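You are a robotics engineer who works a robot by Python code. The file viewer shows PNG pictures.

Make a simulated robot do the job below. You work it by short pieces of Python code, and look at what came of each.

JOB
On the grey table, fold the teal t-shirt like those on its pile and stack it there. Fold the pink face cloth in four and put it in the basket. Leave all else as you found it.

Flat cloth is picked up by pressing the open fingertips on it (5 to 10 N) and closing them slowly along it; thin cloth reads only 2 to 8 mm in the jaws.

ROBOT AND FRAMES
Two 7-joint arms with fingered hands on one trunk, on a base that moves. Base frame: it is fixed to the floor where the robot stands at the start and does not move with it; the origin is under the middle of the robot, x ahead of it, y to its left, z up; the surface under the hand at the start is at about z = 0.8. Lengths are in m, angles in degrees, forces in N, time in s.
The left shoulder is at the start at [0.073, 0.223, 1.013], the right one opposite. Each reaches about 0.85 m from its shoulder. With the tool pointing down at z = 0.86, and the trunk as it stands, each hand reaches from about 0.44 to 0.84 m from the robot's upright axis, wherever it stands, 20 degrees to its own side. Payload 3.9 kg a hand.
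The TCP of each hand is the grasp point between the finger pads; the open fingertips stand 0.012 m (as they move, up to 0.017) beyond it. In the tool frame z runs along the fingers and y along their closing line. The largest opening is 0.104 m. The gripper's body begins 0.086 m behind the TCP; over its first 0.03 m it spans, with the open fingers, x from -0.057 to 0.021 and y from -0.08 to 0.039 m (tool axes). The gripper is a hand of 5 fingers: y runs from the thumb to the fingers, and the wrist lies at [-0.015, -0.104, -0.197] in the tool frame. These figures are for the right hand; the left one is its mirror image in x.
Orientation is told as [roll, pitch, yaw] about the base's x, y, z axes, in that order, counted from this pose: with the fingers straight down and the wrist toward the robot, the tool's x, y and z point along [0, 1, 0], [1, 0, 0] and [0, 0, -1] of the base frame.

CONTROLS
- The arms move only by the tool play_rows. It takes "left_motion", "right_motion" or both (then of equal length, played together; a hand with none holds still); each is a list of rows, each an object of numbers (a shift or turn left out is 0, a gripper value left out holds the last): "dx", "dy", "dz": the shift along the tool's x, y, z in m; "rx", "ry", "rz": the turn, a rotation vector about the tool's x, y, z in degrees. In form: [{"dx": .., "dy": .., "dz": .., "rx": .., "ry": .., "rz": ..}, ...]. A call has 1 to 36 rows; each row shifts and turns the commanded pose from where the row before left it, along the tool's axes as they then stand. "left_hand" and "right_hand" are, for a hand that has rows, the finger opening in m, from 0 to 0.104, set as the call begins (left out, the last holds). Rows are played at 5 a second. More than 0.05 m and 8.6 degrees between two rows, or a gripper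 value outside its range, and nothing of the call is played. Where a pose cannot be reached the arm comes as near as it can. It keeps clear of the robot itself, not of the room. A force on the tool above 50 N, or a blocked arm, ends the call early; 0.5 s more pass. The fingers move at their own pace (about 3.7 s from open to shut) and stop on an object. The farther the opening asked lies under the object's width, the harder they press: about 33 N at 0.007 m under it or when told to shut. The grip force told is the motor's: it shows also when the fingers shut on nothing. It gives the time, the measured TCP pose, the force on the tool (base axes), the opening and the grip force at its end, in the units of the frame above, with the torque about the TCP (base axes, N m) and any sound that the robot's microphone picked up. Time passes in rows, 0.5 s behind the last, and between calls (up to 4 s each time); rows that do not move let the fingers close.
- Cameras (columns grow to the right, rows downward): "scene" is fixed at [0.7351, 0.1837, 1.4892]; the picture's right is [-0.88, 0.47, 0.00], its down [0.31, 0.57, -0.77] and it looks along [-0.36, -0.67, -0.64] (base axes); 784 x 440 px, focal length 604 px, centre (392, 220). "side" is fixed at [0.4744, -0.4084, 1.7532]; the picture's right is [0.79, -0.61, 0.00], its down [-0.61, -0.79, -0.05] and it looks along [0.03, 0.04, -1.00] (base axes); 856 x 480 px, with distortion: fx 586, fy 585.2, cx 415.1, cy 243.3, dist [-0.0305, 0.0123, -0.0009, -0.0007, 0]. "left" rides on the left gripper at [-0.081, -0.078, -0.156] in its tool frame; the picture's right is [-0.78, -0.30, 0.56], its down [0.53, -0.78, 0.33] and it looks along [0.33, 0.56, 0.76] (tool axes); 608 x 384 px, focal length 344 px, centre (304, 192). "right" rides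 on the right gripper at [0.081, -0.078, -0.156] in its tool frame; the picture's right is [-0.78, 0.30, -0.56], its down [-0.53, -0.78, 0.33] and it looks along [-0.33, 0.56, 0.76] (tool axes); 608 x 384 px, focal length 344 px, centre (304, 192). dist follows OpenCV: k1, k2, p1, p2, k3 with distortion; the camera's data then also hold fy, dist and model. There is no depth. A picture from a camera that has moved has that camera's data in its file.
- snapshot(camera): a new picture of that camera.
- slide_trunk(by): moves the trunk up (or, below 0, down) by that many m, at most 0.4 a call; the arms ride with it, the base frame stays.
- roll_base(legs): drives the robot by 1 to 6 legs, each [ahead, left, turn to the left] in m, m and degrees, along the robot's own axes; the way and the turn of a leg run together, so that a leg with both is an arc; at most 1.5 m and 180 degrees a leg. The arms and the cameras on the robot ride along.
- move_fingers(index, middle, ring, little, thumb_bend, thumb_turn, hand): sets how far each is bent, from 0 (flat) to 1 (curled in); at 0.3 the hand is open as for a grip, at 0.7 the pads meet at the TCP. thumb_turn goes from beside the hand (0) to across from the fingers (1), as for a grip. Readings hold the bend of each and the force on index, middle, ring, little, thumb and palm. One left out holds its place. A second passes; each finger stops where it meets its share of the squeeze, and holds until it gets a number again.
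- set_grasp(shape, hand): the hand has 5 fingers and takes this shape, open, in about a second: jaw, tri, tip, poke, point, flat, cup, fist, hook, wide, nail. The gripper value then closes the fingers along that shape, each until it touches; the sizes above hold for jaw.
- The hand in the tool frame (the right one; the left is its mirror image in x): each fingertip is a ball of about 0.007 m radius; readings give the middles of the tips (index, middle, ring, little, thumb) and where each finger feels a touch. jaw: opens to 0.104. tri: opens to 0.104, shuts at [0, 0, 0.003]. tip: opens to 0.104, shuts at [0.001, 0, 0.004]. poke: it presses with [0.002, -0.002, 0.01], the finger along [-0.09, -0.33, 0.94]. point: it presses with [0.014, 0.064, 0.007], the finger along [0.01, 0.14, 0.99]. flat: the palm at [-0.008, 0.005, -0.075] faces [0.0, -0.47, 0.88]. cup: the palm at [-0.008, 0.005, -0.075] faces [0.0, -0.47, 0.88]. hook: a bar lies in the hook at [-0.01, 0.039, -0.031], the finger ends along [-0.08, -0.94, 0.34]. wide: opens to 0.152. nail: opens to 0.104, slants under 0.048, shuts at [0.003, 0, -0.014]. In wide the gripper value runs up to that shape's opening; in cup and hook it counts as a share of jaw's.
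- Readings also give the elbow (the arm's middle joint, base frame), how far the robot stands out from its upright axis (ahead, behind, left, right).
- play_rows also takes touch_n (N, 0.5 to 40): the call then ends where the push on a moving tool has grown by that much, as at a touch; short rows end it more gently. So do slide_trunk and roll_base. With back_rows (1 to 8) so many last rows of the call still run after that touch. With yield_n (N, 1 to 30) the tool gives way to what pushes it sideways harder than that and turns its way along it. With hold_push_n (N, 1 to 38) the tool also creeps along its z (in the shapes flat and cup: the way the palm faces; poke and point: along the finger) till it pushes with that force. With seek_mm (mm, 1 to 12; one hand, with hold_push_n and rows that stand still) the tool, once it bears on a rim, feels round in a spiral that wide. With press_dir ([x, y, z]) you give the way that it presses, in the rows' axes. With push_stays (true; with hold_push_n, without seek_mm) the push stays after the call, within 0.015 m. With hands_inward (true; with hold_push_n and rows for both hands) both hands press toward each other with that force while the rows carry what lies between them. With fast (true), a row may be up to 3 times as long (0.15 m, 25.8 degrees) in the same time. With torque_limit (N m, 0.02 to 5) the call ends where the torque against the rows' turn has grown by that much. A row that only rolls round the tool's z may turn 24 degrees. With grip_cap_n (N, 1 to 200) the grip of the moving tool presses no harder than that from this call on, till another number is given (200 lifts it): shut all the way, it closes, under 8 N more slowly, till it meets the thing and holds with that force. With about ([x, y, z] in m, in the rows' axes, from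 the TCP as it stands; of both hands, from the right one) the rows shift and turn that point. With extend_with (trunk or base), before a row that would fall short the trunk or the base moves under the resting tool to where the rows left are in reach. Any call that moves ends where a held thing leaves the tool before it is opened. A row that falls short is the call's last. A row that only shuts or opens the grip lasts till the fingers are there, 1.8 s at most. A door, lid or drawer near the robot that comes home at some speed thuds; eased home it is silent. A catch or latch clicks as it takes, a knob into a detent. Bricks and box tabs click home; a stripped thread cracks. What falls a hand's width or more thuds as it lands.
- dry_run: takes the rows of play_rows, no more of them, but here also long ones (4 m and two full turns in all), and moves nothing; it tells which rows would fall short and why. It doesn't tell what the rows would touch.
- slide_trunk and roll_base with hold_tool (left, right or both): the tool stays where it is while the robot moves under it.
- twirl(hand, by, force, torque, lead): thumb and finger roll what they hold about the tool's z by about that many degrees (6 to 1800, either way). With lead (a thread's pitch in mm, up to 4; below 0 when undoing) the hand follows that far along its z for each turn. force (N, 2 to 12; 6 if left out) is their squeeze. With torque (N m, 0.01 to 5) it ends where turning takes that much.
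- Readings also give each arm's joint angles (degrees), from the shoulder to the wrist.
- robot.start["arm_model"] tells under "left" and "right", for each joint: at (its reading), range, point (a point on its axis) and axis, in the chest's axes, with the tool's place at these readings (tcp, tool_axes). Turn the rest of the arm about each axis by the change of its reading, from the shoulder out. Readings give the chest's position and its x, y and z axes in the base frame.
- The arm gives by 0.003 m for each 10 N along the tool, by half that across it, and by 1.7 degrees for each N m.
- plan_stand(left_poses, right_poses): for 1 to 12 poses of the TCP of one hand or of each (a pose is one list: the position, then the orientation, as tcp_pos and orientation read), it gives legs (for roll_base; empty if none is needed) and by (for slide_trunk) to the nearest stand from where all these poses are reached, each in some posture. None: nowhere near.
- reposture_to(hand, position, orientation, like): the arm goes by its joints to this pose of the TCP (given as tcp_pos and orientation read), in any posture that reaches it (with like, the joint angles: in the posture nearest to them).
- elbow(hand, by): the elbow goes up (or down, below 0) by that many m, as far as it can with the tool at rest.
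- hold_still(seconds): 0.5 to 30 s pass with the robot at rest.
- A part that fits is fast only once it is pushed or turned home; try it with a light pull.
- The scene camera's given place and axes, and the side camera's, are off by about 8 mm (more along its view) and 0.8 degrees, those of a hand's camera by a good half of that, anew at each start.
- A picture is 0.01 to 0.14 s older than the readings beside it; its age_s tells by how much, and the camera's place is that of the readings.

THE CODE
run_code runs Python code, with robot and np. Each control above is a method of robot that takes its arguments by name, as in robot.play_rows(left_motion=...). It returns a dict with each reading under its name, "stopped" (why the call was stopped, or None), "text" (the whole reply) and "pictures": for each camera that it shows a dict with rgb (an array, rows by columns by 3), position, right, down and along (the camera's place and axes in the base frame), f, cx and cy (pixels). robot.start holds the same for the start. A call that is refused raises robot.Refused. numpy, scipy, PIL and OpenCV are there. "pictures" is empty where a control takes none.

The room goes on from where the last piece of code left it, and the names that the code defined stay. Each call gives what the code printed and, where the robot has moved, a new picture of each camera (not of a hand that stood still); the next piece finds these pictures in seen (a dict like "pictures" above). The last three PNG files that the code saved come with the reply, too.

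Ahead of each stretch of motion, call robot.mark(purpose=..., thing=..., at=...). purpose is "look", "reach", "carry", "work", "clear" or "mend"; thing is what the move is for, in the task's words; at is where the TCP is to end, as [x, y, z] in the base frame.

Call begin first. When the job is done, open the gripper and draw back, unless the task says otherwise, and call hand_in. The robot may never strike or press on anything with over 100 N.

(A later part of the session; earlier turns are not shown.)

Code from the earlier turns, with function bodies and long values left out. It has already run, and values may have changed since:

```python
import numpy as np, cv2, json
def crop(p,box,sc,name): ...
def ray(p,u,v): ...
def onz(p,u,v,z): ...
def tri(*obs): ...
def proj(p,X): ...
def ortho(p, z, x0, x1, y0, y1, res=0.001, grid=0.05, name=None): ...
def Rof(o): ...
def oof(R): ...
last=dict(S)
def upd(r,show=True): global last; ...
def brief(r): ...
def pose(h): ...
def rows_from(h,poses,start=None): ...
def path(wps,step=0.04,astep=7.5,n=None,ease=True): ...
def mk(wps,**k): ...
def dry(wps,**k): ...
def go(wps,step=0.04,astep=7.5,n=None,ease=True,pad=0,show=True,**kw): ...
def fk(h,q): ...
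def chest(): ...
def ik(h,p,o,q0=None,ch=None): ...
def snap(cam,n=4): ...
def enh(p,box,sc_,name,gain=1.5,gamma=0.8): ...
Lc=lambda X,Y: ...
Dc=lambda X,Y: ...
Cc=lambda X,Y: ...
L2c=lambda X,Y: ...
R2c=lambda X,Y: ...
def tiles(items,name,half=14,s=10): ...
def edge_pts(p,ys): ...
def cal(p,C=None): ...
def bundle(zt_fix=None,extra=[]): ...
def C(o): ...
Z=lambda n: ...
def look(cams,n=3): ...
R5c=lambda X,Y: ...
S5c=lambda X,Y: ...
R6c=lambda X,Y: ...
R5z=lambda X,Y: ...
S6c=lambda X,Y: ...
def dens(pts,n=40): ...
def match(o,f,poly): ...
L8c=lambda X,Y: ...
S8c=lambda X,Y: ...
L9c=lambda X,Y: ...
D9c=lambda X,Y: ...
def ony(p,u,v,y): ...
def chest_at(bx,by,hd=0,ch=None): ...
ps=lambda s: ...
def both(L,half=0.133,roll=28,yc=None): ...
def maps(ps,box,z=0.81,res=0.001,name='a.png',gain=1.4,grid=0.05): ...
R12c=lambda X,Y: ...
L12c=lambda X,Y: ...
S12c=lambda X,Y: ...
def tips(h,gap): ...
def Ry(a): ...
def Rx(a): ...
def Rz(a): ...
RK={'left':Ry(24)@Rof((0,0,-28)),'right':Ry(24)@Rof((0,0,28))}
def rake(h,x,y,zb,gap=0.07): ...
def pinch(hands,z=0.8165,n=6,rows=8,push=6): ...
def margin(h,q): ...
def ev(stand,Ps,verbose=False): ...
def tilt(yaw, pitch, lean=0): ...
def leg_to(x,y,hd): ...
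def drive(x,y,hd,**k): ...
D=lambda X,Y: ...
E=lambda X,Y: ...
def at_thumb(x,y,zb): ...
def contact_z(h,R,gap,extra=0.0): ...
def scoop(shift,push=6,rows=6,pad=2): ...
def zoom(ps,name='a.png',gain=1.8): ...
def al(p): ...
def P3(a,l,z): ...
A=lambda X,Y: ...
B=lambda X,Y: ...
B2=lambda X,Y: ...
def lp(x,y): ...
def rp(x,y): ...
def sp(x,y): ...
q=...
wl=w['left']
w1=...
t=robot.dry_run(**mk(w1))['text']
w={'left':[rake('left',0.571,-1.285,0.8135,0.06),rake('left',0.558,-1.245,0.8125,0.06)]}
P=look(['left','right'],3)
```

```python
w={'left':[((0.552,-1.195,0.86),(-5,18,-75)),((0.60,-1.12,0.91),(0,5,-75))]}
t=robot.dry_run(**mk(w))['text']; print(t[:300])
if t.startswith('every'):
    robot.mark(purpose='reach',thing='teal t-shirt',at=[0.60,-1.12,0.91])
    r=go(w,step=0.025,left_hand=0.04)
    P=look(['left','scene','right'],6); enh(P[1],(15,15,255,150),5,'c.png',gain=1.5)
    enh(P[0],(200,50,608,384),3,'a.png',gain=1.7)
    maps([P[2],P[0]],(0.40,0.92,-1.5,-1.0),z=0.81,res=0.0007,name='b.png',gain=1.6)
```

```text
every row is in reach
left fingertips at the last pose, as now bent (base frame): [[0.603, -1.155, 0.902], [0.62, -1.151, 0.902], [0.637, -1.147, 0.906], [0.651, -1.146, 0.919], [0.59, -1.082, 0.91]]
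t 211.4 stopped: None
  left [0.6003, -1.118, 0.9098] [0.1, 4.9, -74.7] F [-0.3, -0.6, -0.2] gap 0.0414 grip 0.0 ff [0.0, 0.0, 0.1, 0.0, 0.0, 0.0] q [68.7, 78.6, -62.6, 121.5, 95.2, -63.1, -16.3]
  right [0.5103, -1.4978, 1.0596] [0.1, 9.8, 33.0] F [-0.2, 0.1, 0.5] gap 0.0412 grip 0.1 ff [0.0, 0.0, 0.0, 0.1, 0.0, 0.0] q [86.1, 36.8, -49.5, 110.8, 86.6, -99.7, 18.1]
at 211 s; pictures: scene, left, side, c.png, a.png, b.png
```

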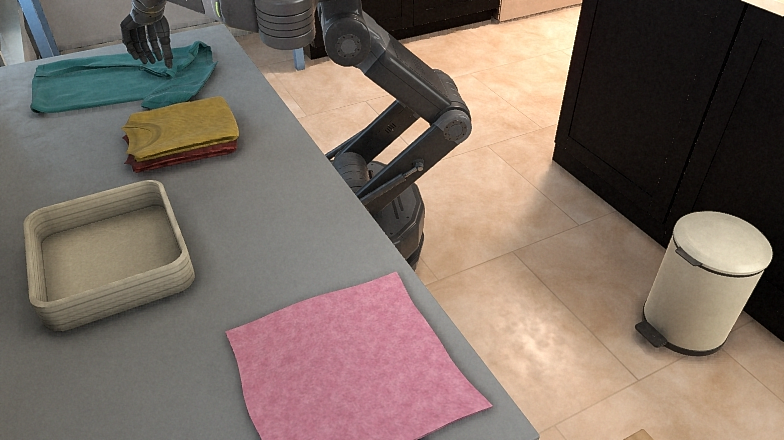

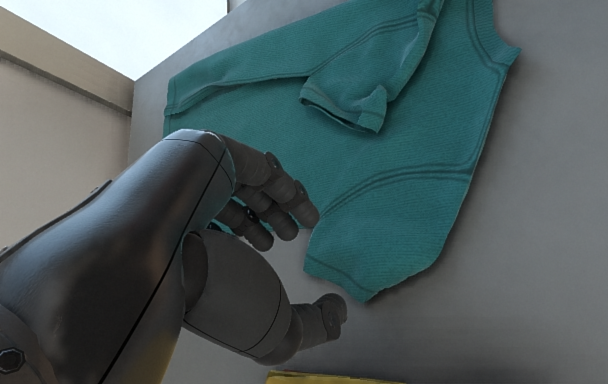

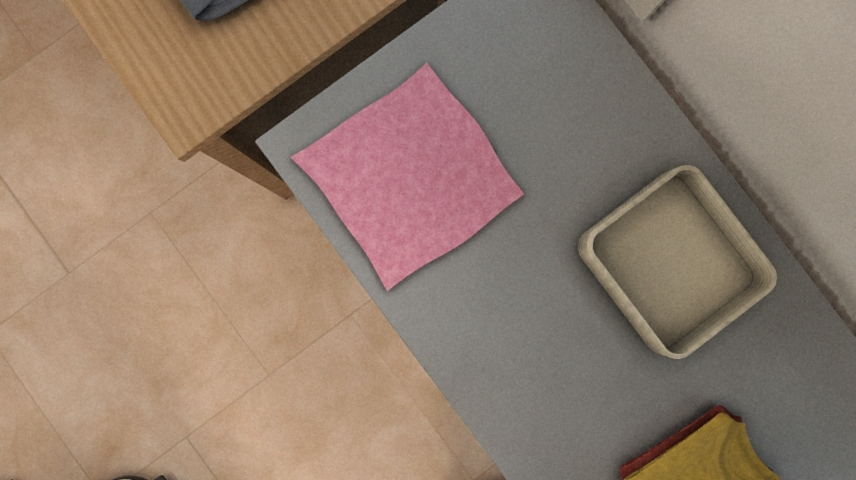

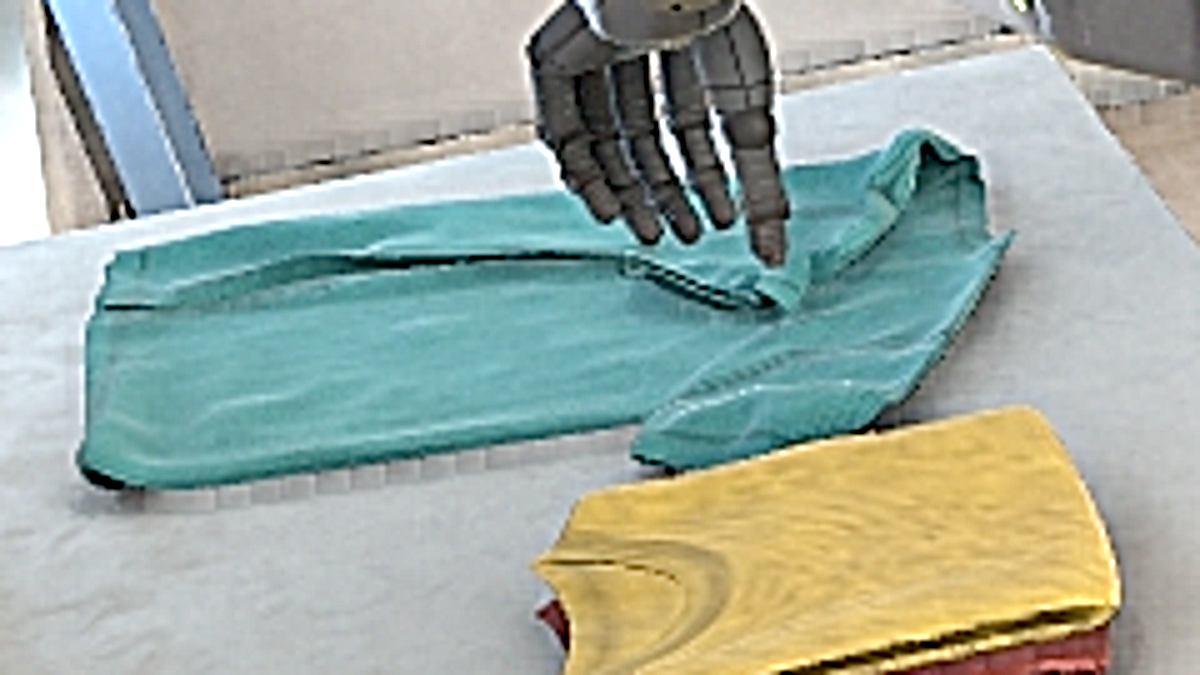

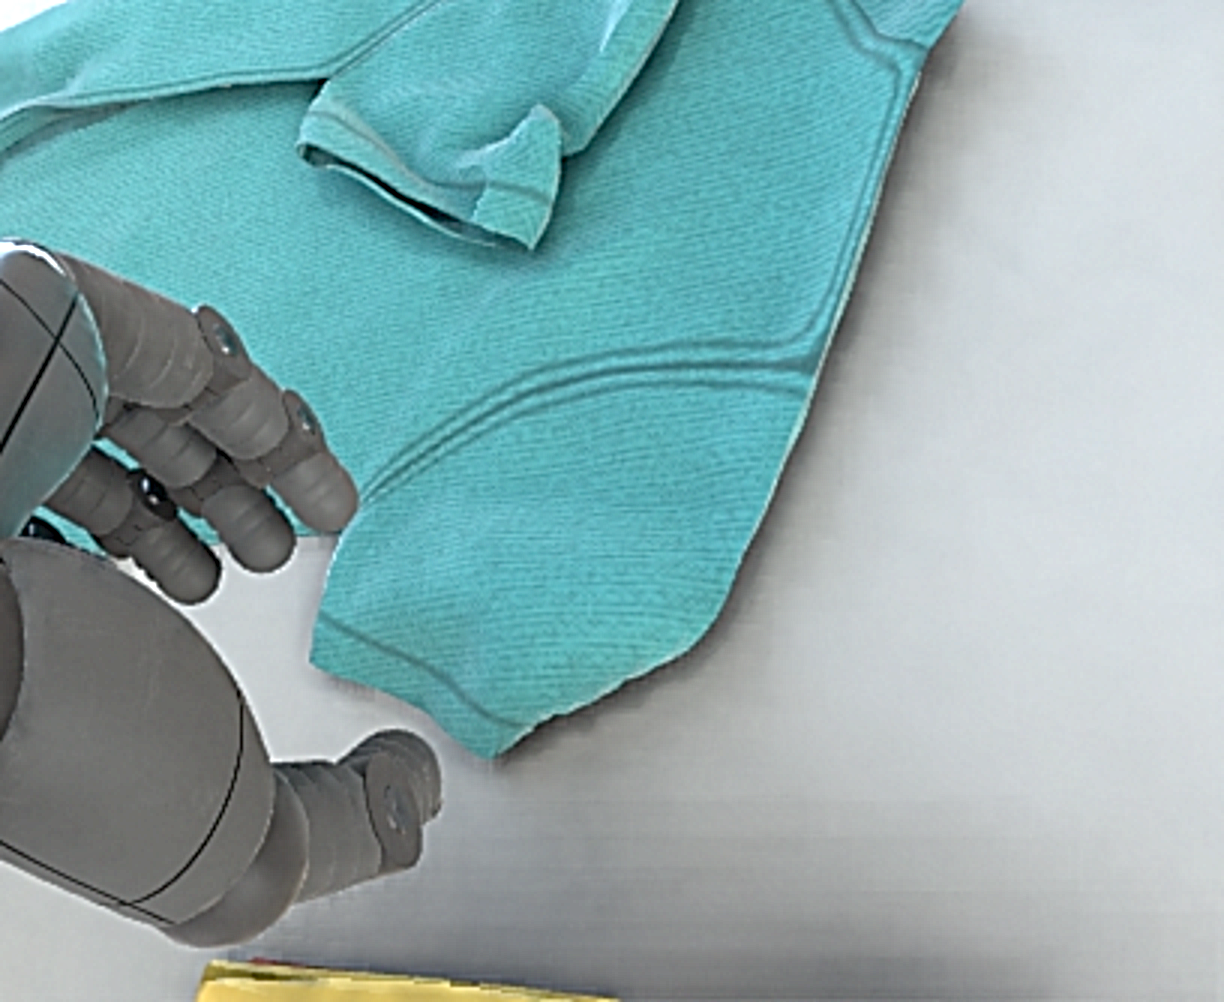

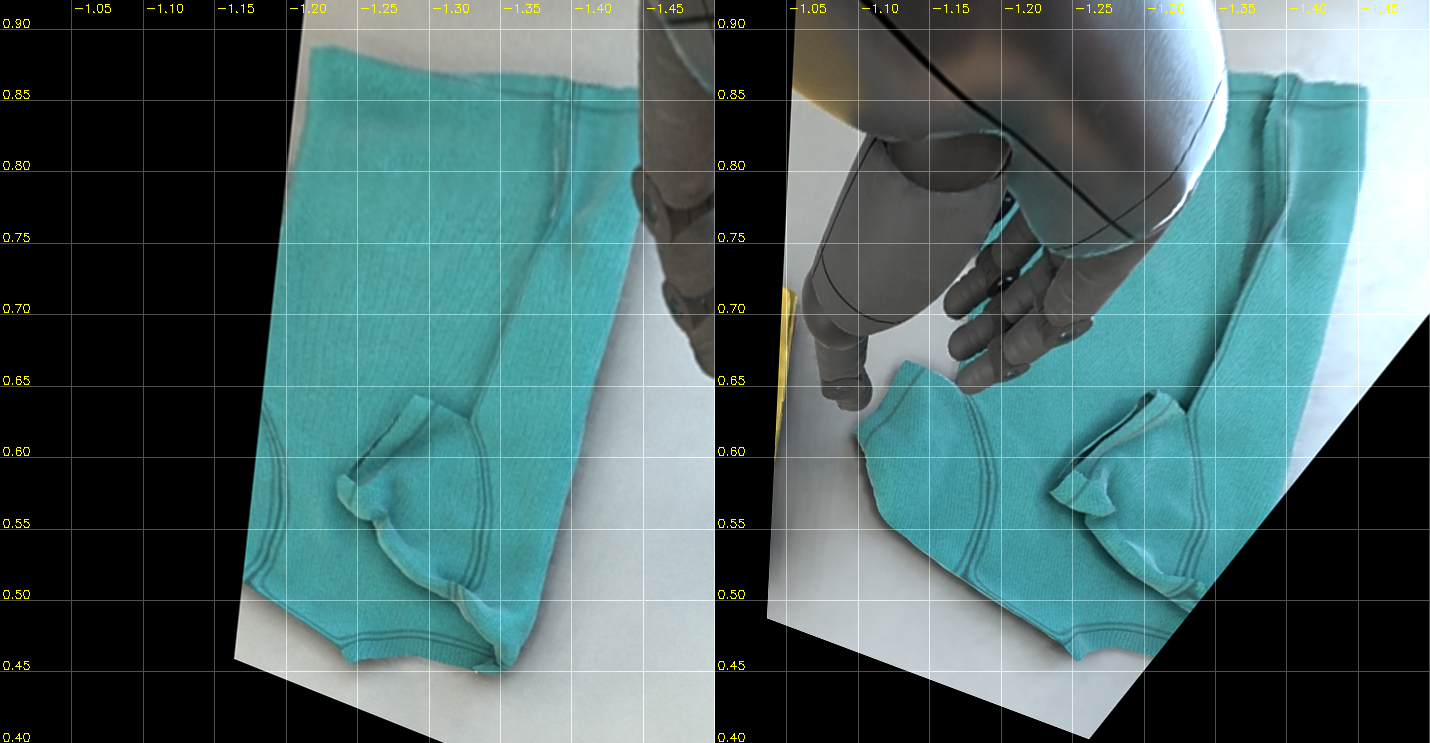

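```python
Ps={'left':[((0.60,-1.112,0.815),(0,0,-75)),((0.58,-1.225,0.915),(0,12,-75)),((0.565,-1.327,0.83),(0,28,-75))],
    'right':[((0.875,-1.225,0.815),(-12,0,72)),((0.875,-1.275,0.86),(-14,-12,72)),((0.87,-1.325,0.83),(-12,-33,76))]}
res=[]
for bx,by in [(0.143,-1.257),(0.16,-1.25),(0.14,-1.30),(0.12,-1.34),(0.18,-1.22)]:
    for hd in (0,8,16,24,32):
        res.append((round(ev((bx,by,hd),Ps),1),bx,by,hd,round(np.hypot(0.39-bx,-1.455-by),3)))
for x in sorted(res,reverse=True)[:12]: print(x)
print({k:v for k,v in last.items() if 'stands' in k or 'robot' in k or 'chest' in k})
```

```text
(np.float64(12.8), 0.16, -1.25, 8, np.float64(0.308))
(np.float64(11.1), 0.18, -1.22, 8, np.float64(0.315))
(np.float64(10.7), 0.14, -1.3, 16, np.float64(0.294))
(np.float64(7.3), 0.18, -1.22, 0, np.float64(0.315))
(np.float64(5.9), 0.12, -1.34, 24, np.float64(0.293))
(np.float64(5.6), 0.16, -1.25, 16, np.float64(0.308))
(np.float64(5.2), 0.143, -1.257, 16, np.float64(0.317))
(np.float64(2.1), 0.14, -1.3, 24, np.float64(0.294))
(np.float64(2.0), 0.18, -1.22, 16, np.float64(0.315))
(np.float64(-23.9), 0.16, -1.25, 0, np.float64(0.308))
(np.float64(-27.0), 0.14, -1.3, 8, np.float64(0.294))
(np.float64(-28.8), 0.12, -1.34, 16, np.float64(0.293))
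{'robot x, y, heading': [0.143, -1.2568, -18.7], 'stands out': [0.5, 0.4, 0.61, 0.48], 'chest position': [0.1396, -1.2526, 1.1258], 'chest axes': [[0.944, -0.3194, -0.0829], [0.3204, 0.9473, -0.001], [0.0789, -0.0256, 0.9966]]}
at 211 s; pictures: none, as the robot has not moved
```

```python
print(ev((0.156,-1.26,10),Ps,True))
robot.mark(purpose='reach',thing='teal t-shirt',at=[0.60,-1.12,0.91])
r=drive(0.156,-1.26,10,hold_tool='left'); brief(r)
```

```text
left (0.6, -1.112, 0.815) [ 60.  35. -61.  96.  83. -69. -35.] 0.0 [ 0.3526 -0.8202  0.9711]
left (0.58, -1.225, 0.915) [ 77.  15. -67.  97.  78. -85.  -9.] 0.0 [ 0.4421 -0.9093  1.033 ]
left (0.565, -1.327, 0.83) [ 76.  -9. -81.  75.  70. -88.  -4.] 0.0 [ 0.4632 -1.0451  1.025 ]
right (0.875, -1.225, 0.815) [ 76.   7. -52.  29.  73. -57. -57.] 0.0 [ 0.54   -1.4365  1.0285]
right (0.875, -1.275, 0.86) [ 68.  22. -45.  52.  78. -55. -55.] 0.0 [ 0.5252 -1.5258  0.9974]
right (0.87, -1.325, 0.83) [ 57.  23. -24.  43. 100. -59. -88.] 0.0 [ 0.4967 -1.5425  0.9507]
14.157830672597843
base [0.1594, -1.2582, 9.6] None
t 215.9 stopped: None
  left [0.6001, -1.122, 0.9088] [-0.1, 4.9, -74.9] F [0.3, -0.2, 0.1] gap 0.0414 grip 0.1 ff [0.0, 0.1, 0.0, 0.0, 0.0, 0.1] q [78.4, 35.2, -69.4, 99.6, 91.5, -73.4, -24.3]
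  right [0.5947, -1.2992, 1.06] [0.1, 9.8, 61.3] F [-0.3, -0.1, 0.6] gap 0.0412 grip 0.1 ff [0.0, 0.0, 0.0, 0.1, 0.0, 0.1] q [86.1, 36.8, -49.5, 111.0, 86.6, -99.7, 18.2]
at 216 s; pictures: scene, right, left, side
```

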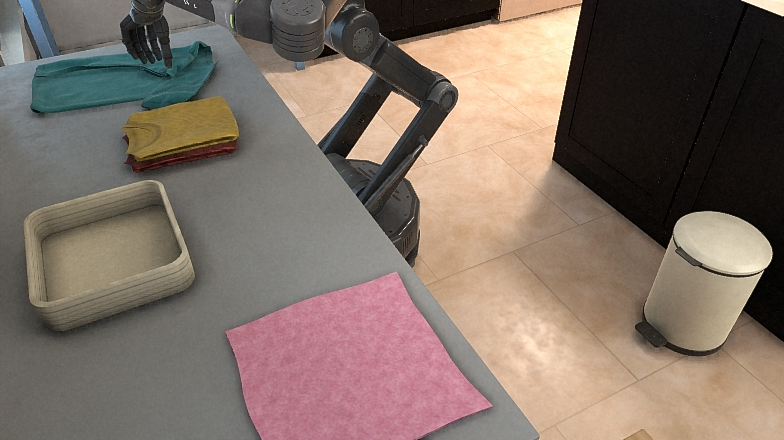

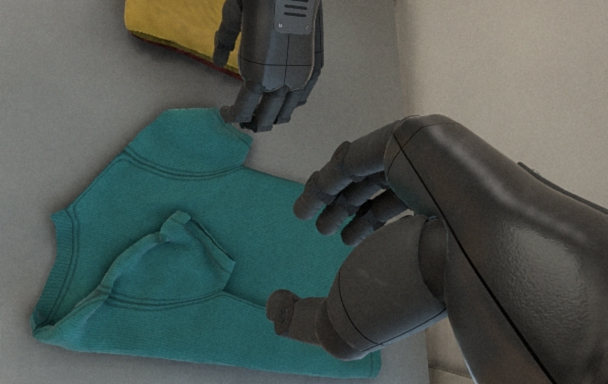

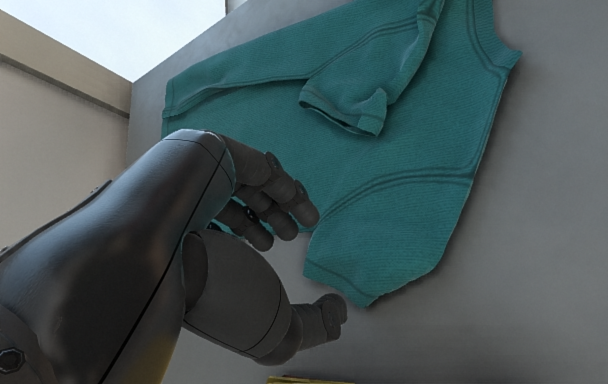

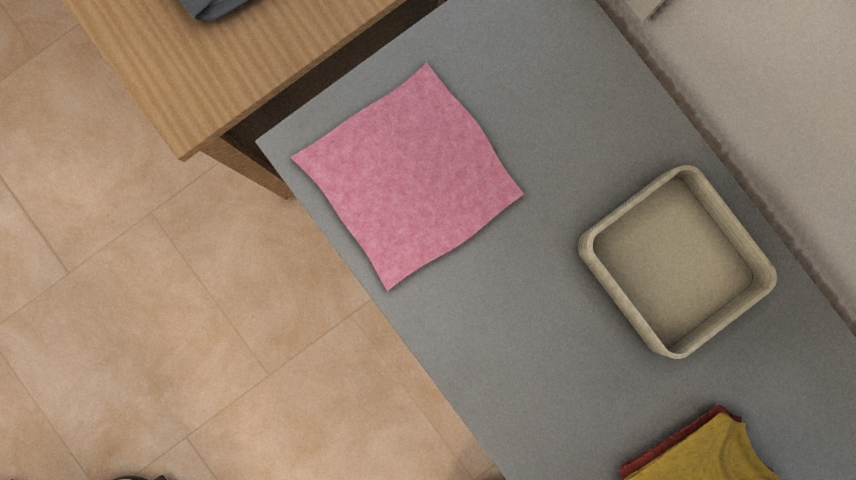

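```python
P0=look(['right','left'],5)
w={'right':[((0.76,-1.25,0.97),(-8,4,68)),((0.86,-1.215,0.885),(-14,0,72))]}
t=robot.dry_run(**mk(w))['text']; print(t[:300])
if t.startswith('every'):
    robot.mark(purpose='reach',thing='teal t-shirt',at=[0.86,-1.215,0.885])
    r=go(w,step=0.035,right_hand=0.035)
    P=look(['left','scene','right'],8); enh(P[1],(15,60,115,130),11,'c.png',gain=1.7)
    enh(P[2],(0,120,400,384),3,'a.png',gain=1.7)
    maps([P[2],P[1]],(0.70,0.95,-1.38,-1.10),z=0.81,res=0.0004,name='b.png',gain=1.6)
```

```text
every row is in reach
right fingertips at the last pose, as now bent (base frame): [[0.864, -1.188, 0.88], [0.88, -1.193, 0.884], [0.895, -1.197, 0.892], [0.906, -1.199, 0.907], [0.852, -1.242, 0.882]]
t 218.4 stopped: None
  left [0.6003, -1.1214, 0.9088] [-0.1, 4.9, -74.9] F [0.3, 0.3, 0.5] gap 0.0414 grip 0.1 ff [0.0, 0.1, 0.0, 0.1, 0.0, 0.0] q [78.4, 35.3, -69.4, 99.8, 91.4, -73.4, -24.2]
  right [0.8604, -1.2146, 0.885] [-13.9, 0.1, 72.2] F [0.1, 0.1, 0.3] gap 0.034 grip 0.0 ff [0.1, 0.0, 0.0, 0.0, 0.0, 0.0] q [78.0, 12.1, -55.9, 47.5, 69.3, -62.4, -41.8]
at 218 s; pictures: scene, right, side, c.png, a.png, b.png
```

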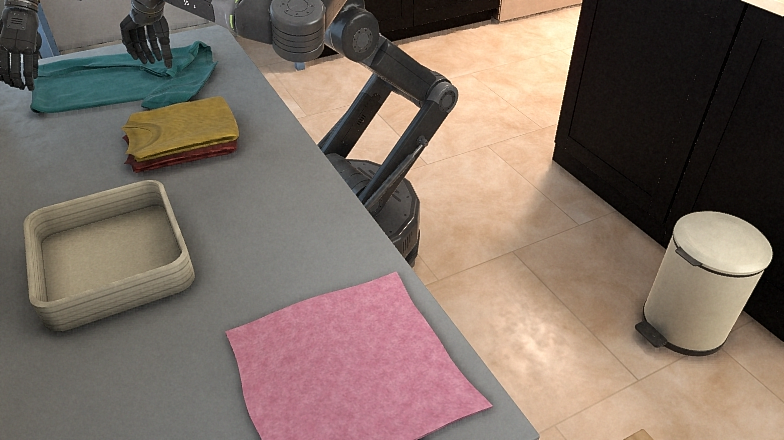

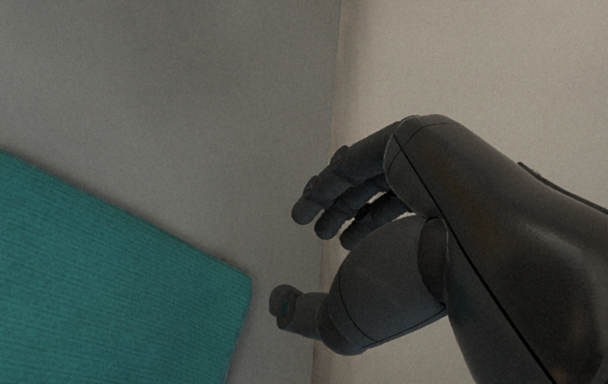

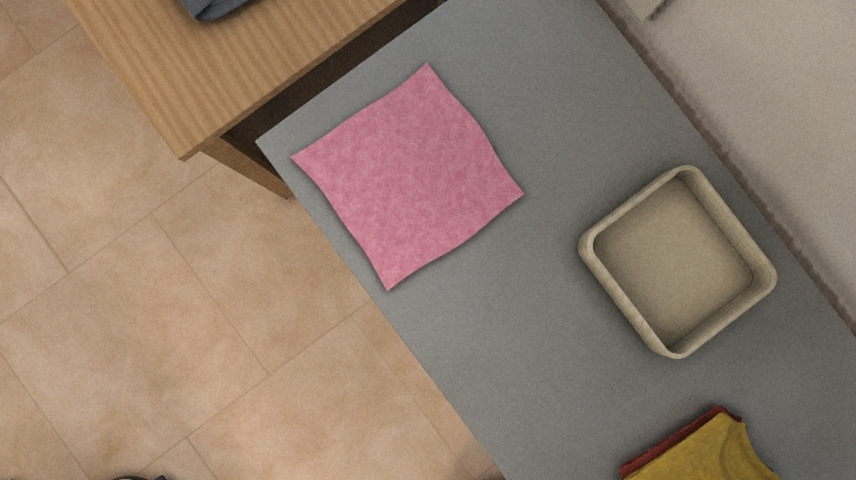

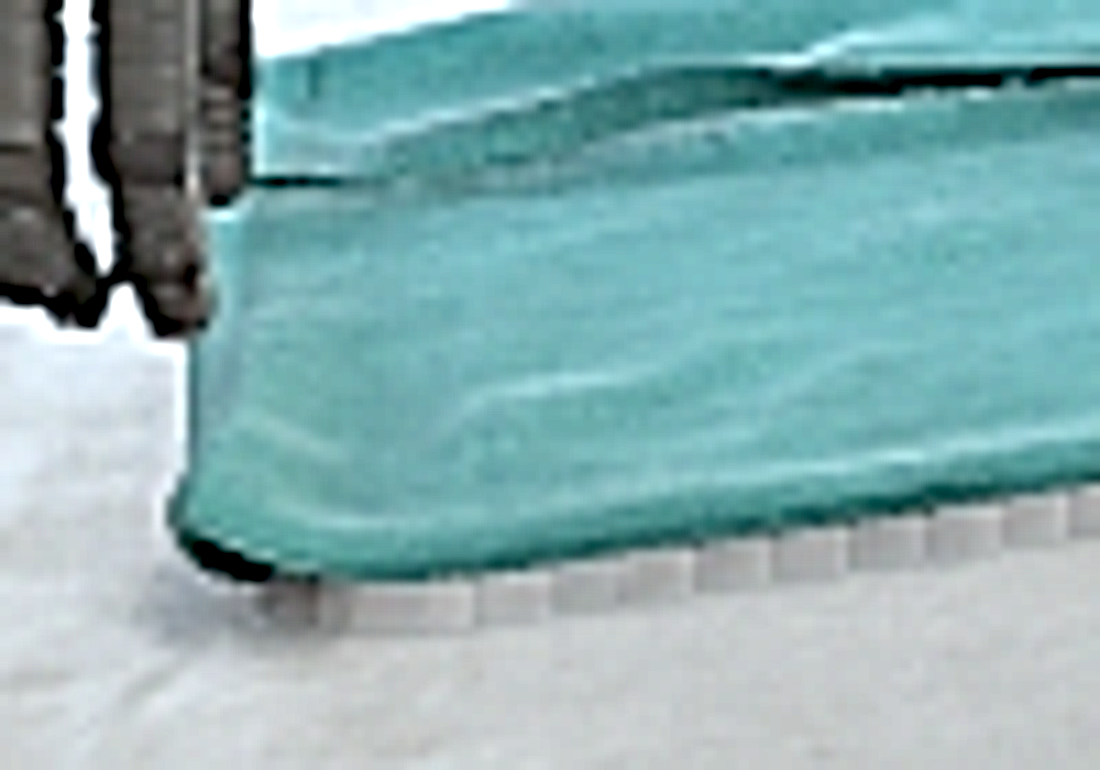

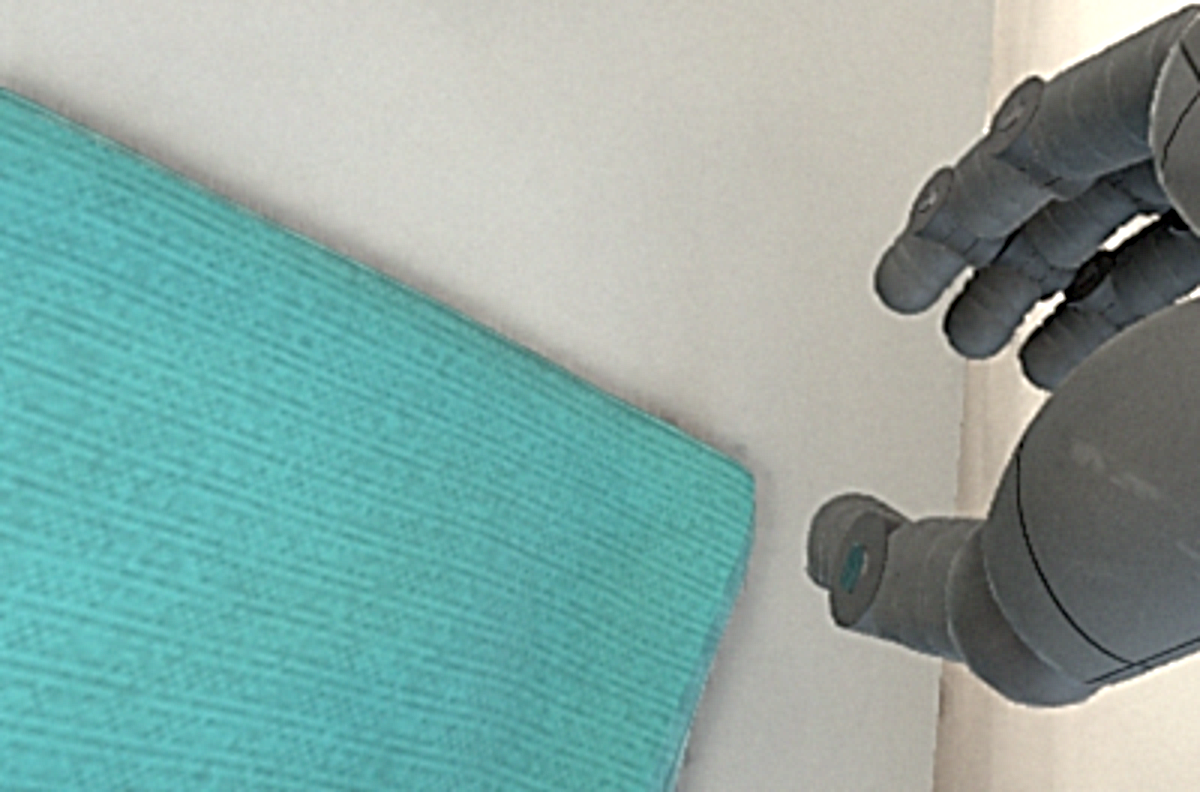

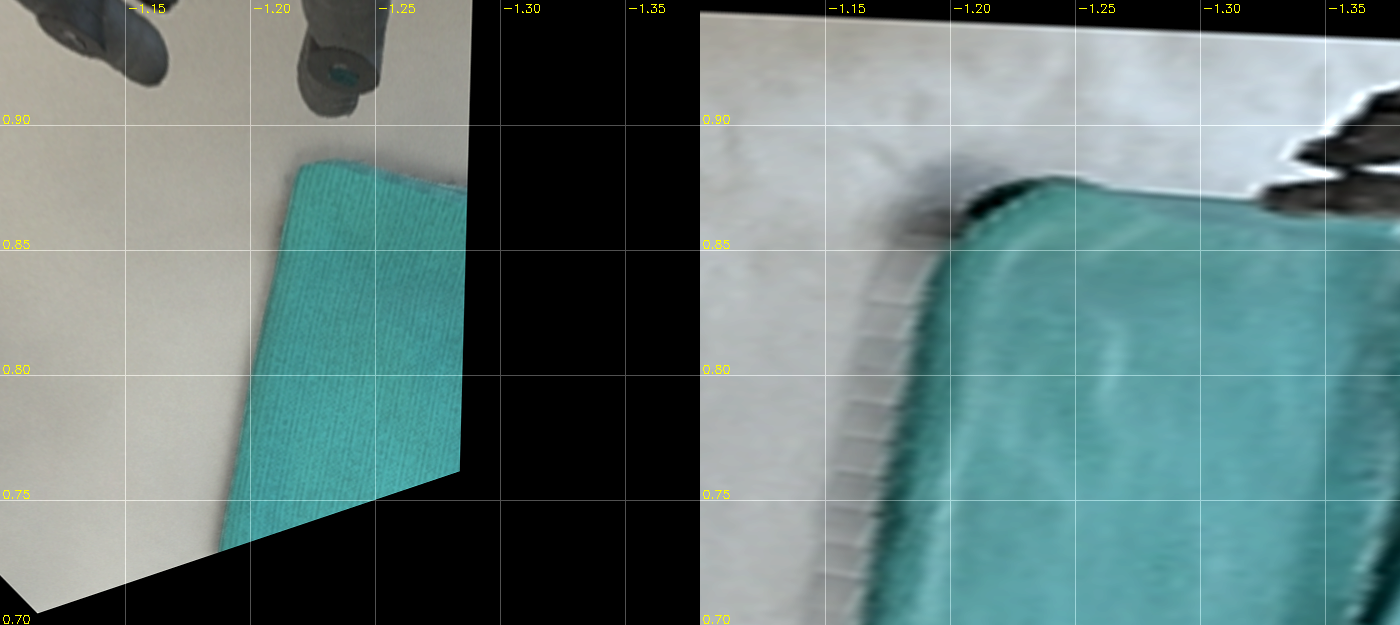

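```python
enh(P0[0],(100,70,290,200),6,'a.png',gain=1.7)
enh(P[0],(290,200,480,330),6,'b.png',gain=1.7)
maps([P0[0],P[0],P[1]],(0.48,0.70,-1.22,-1.04),z=0.812,res=0.0004,name='c.png',gain=1.6,grid=0.02)
```

```text
at 218 s; pictures: a.png, b.png, c.png
```

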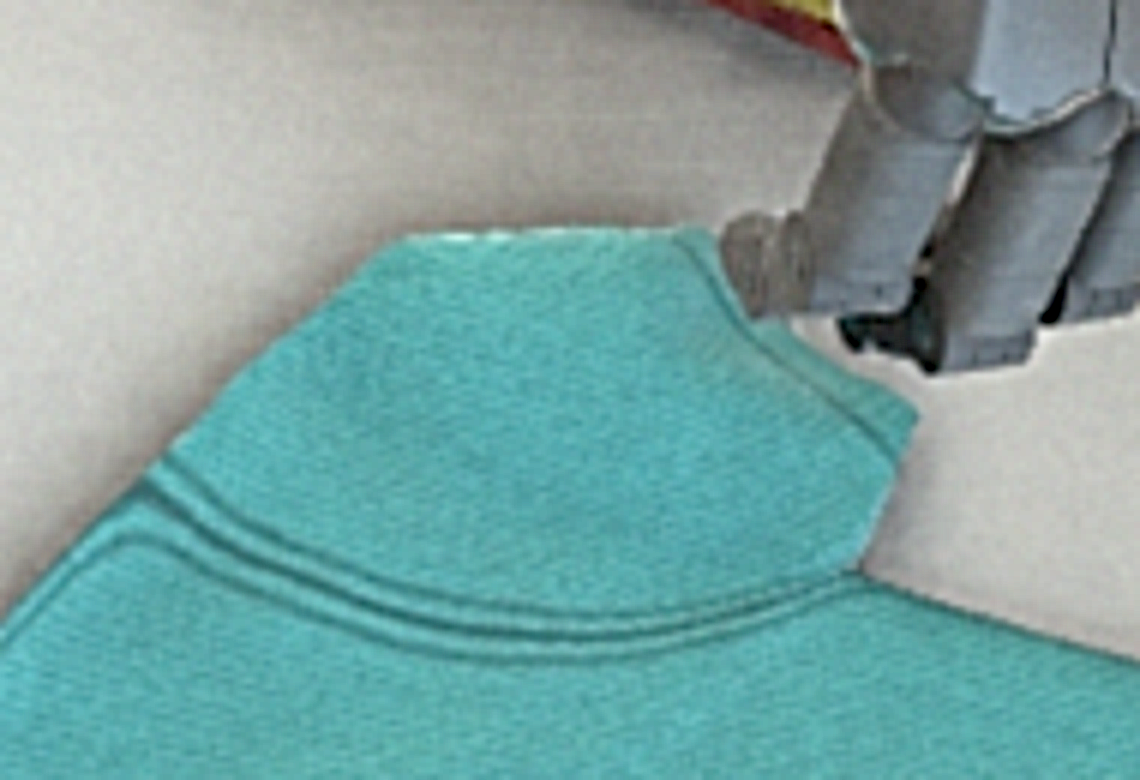

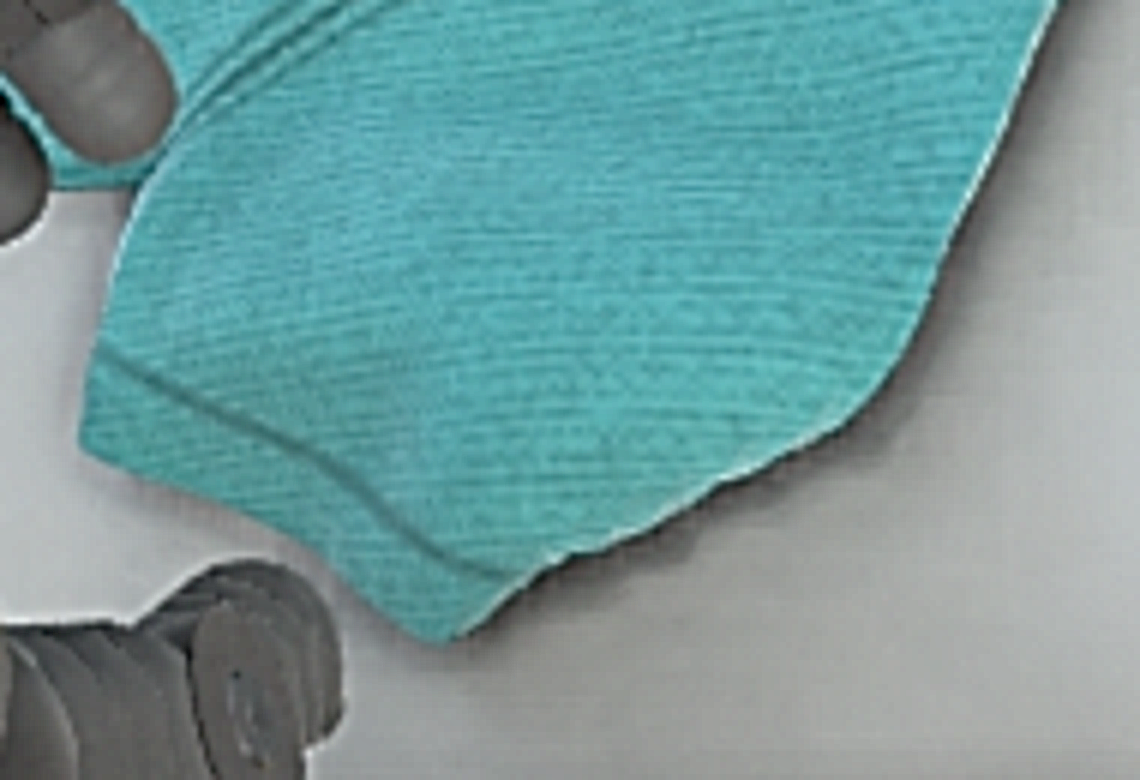

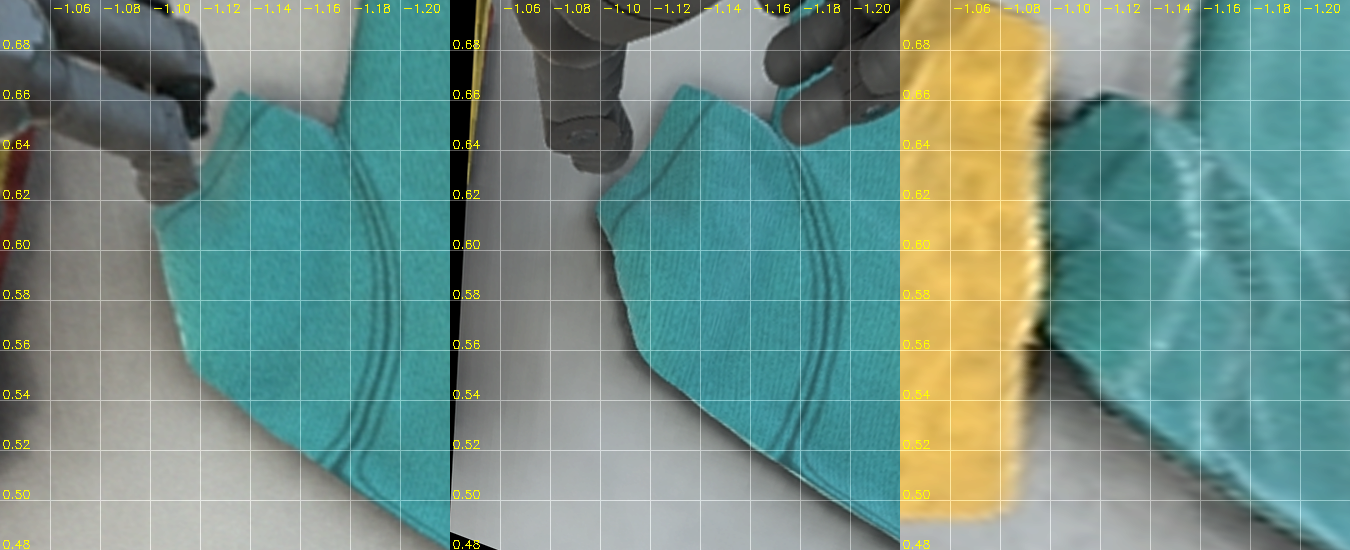

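```python
for oR in [(-14,10,75),(-17,8,73),(-18,4,72),(-15,0,72)]:
    R=Rof(oR); zR=contact_z('right',R,0.03,0.002)
    w={'left':[((0.582,-1.121,0.85),(0,0,-74)),((0.578,-1.121,0.819),(0,0,-74))],'right':[((0.864,-1.226,0.845),oR),((0.864,-1.228,zR),oR)]}
    t=robot.dry_run(**mk(w))['text']; print(oR,zR,t[:420])
    if t.startswith('every'): break
print((tips('right',0.03)@R.T+w['right'][-1][0]).round(4))
if t.startswith('every'):
    robot.mark(purpose='reach',thing='teal t-shirt',at=[0.578,-1.121,0.815])
    r=go(w,step=0.015,left_hand=0.03,right_hand=0.03)
    P=look(['left','right'],4); zoom(P)
```

```text
(-14, 10, 75) 0.8196434322424601 every row is in reach
left fingertips at the last pose, as now bent (base frame): [[0.58, -1.148, 0.815], [0.596, -1.144, 0.815], [0.613, -1.14, 0.819], [0.627, -1.138, 0.832], [0.57, -1.094, 0.817]]
right fingertips at the last pose, as now bent (base frame): [[0.865, -1.205, 0.811], [0.881, -1.209, 0.815], [0.897, -1.211, 0.822], [0.91, -1.208, 0.837], [0.858, -1.254, 0.822]]
[[ 0.8644 -1.2066  0.8105]
 [ 0.8806 -1.2102  0.8146]
 [ 0.8955 -1.2118  0.8221]
 [ 0.9089 -1.2106  0.837 ]
 [ 0.859  -1.2496  0.8206]]
t 220.9 stopped: None
  left [0.5779, -1.1209, 0.8187] [-0.2, 0.2, -74.3] F [0.3, 0.1, 0.4] gap 0.0287 grip 0.1 ff [0.1, 0.0, 0.0, 0.1, 0.0, 0.0] q [65.7, 39.8, -70.9, 103.2, 85.4, -61.5, -28.8]
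  right [0.8645, -1.2283, 0.8199] [-14.2, 9.8, 74.8] F [0.1, -0.2, 0.4] gap 0.0295 grip 0.1 ff [0.0, 0.0, 0.0, 0.1, 0.1, 0.0] q [78.5, 4.3, -58.3, 29.8, 67.7, -62.1, -53.0]
at 221 s; pictures: scene, right, left, side, a.png
```

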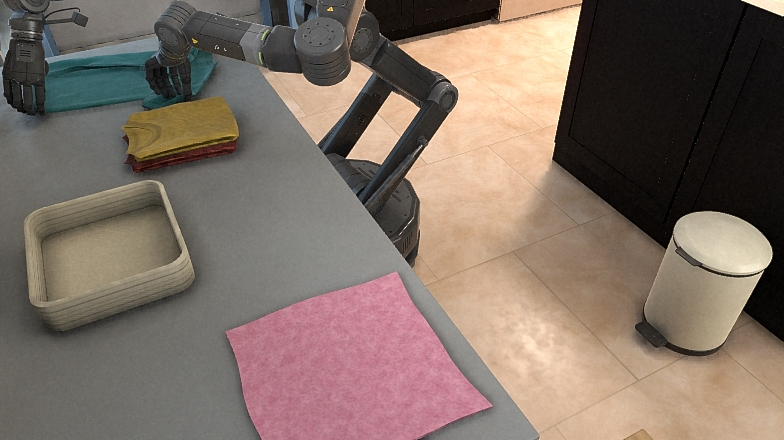

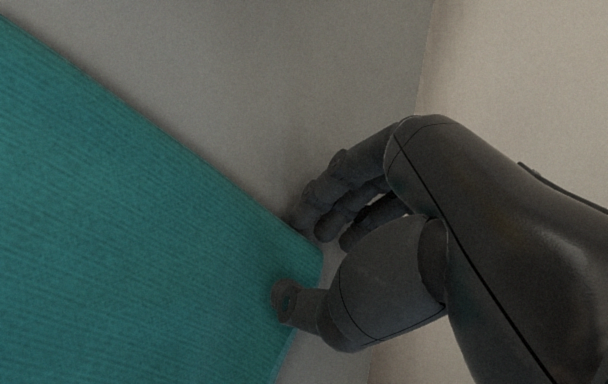

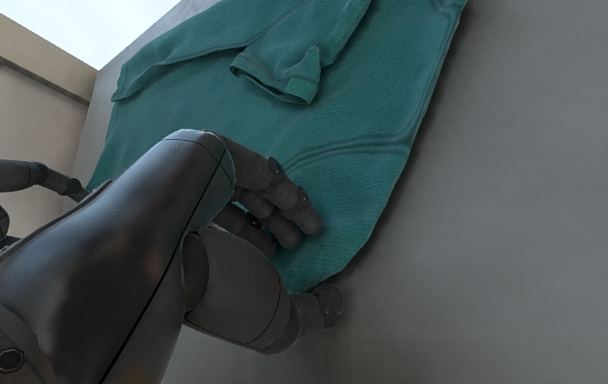

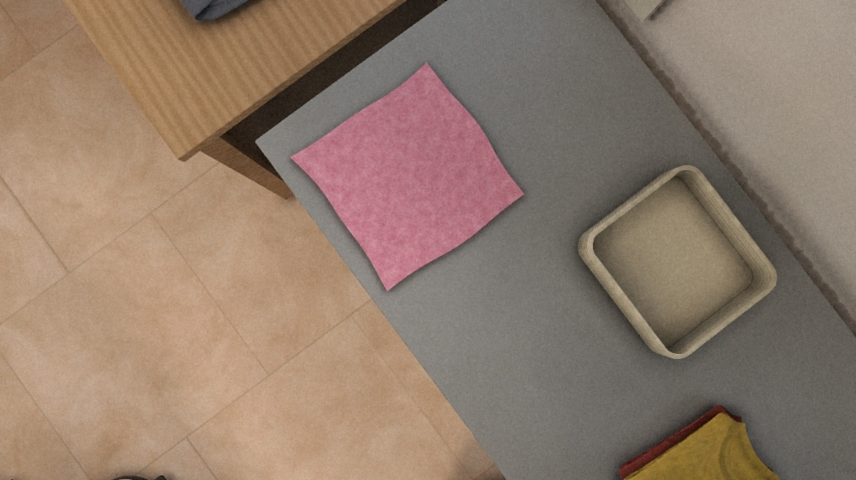

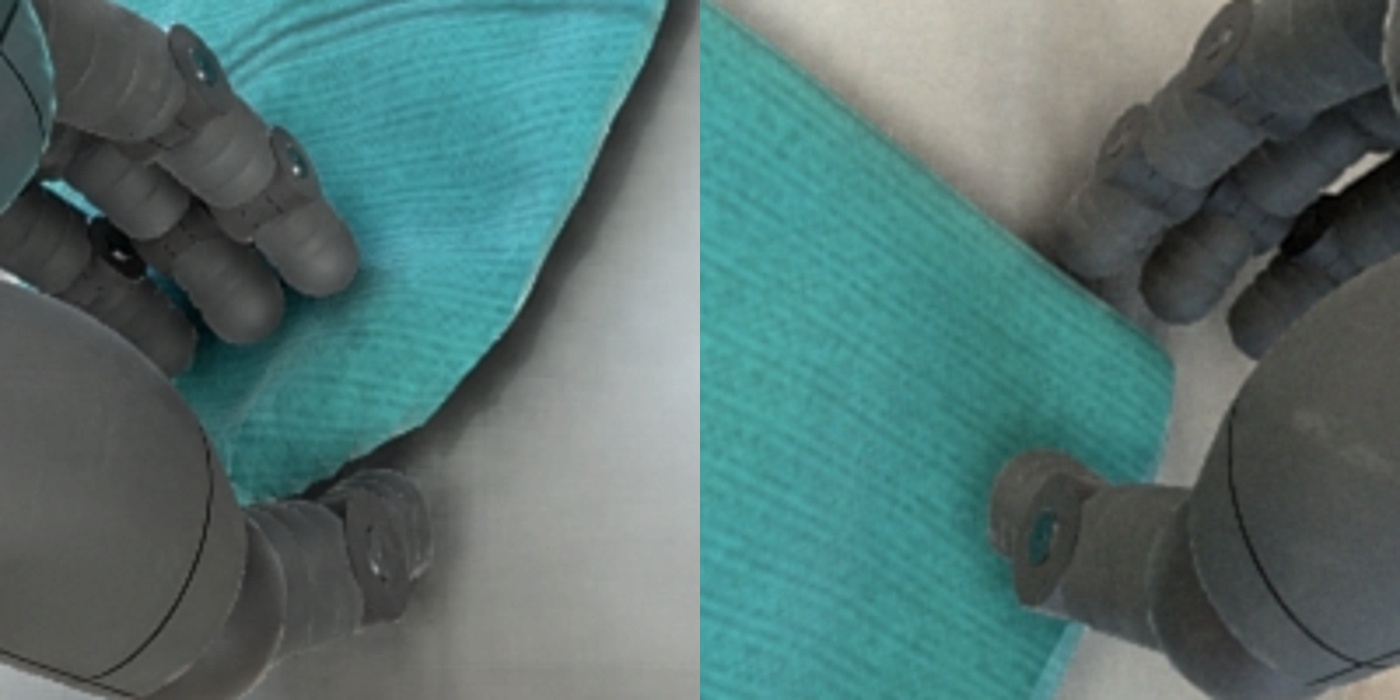

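```python
oR=(-12,1,75); zR=contact_z('right',Rof(oR),0.03,0.0012); print(zR)
robot.mark(purpose='reach',thing='teal t-shirt',at=[0.865,-1.229,zR])
r=go({'right':[((0.865,-1.229,zR),oR)],'left':[((0.578,-1.121,0.8165),(0,0,-74))]},step=0.01,astep=4)
r=upd(robot.play_rows(right_motion=Z(3),right_hand=0.0)); print(r['right_fingertips'])
r=upd(robot.play_rows(left_motion=Z(3),hold_push_n=6))
r=upd(robot.play_rows(left_motion=Z(6),left_hand=0.0,hold_push_n=6)); print(r['left_fingertips'])
P=look(['left','right'],4); zoom(P)
```

```text
0.8153055915947053
t 221.9 stopped: None
  left [0.5776, -1.1213, 0.8169] [0.1, -0.2, -73.8] F [0.1, -0.6, 0.6] gap 0.0287 grip 0.0 ff [0.0, 0.0, 0.0, 0.1, 0.0, 0.1] q [65.2, 40.1, -70.8, 103.6, 84.7, -60.7, -28.4]
  right [0.865, -1.2297, 0.8156] [-11.9, 1.1, 75.0] F [0.1, 0.1, 0.2] gap 0.0295 grip 0.2 ff [0.0, 0.1, 0.0, 0.0, 0.1, 0.1] q [74.5, 8.6, -53.1, 34.9, 72.5, -59.2, -55.9]
t 224.3 stopped: None
  left [0.5776, -1.121, 0.8169] [0.1, -0.2, -73.8] F [0.0, -0.2, 0.2] gap 0.0288 grip 0.1 ff [0.0, 0.1, 0.0, 0.0, 0.0, 0.0] q [65.2, 40.1, -70.8, 103.6, 84.8, -60.7, -28.4]
  right [0.8648, -1.2295, 0.8157] [-11.9, 1.2, 75.0] F [-0.5, 0.4, 1.0] gap 0.0 grip 32.8 ff [0.1, 0.0, 0.0, 0.0, 0.0, 0.0] q [74.5, 8.6, -53.2, 34.8, 72.4, -59.2, -55.8]
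[[0.0071, 0.0039, 0.0037], [-0.0108, -0.0005, 0.004], [-0.0278, -0.0004, 0.0007], [-0.0415, 0.002, -0.0123], [0.0006, -0.0056, 0.0033]]
t 225.2 stopped: None
  left [0.5778, -1.1217, 0.8136] [0.2, -0.4, -73.8] F [0.1, -0.5, 4.3] gap 0.03 grip 0.1 ff [0.0, 0.0, 0.0, 0.0, 0.1, 0.0] q [64.7, 40.0, -70.9, 103.3, 84.5, -60.2, -28.7]
  right [0.8646, -1.2296, 0.8157] [-11.9, 1.2, 75.0] F [-0.7, 0.5, 0.8] gap 0.0 grip 33.5 ff [0.0, 0.0, 0.1, 0.0, 0.1, 0.1] q [74.5, 8.5, -53.1, 34.8, 72.4, -59.2, -55.9]
t 228.4 stopped: None
  left [0.5781, -1.1217, 0.8137] [0.2, -0.3, -73.8] F [-0.8, -0.3, 6.6] gap 0.0 grip 32.6 ff [0.0, 0.0, 0.0, 0.0, 0.0, 0.0] q [64.8, 39.9, -70.9, 103.1, 84.6, -60.3, -28.9]
  right [0.864, -1.2297, 0.8159] [-11.9, 1.2, 75.0] F [-0.3, 0.2, 0.8] gap 0.0 grip 33.0 ff [0.0, 0.1, 0.0, 0.1, 0.0, 0.1] q [74.5, 8.6, -53.2, 34.9, 72.4, -59.2, -55.8]
[[-0.0068, 0.0036, 0.005], [0.0133, 0.0046, 0.0032], [0.0285, 0.0002, 0.0003], [0.0431, 0.0022, -0.0118], [0.0033, -0.0038, 0.0032]]
at 229 s; pictures: scene, right, left, side, a.png
```

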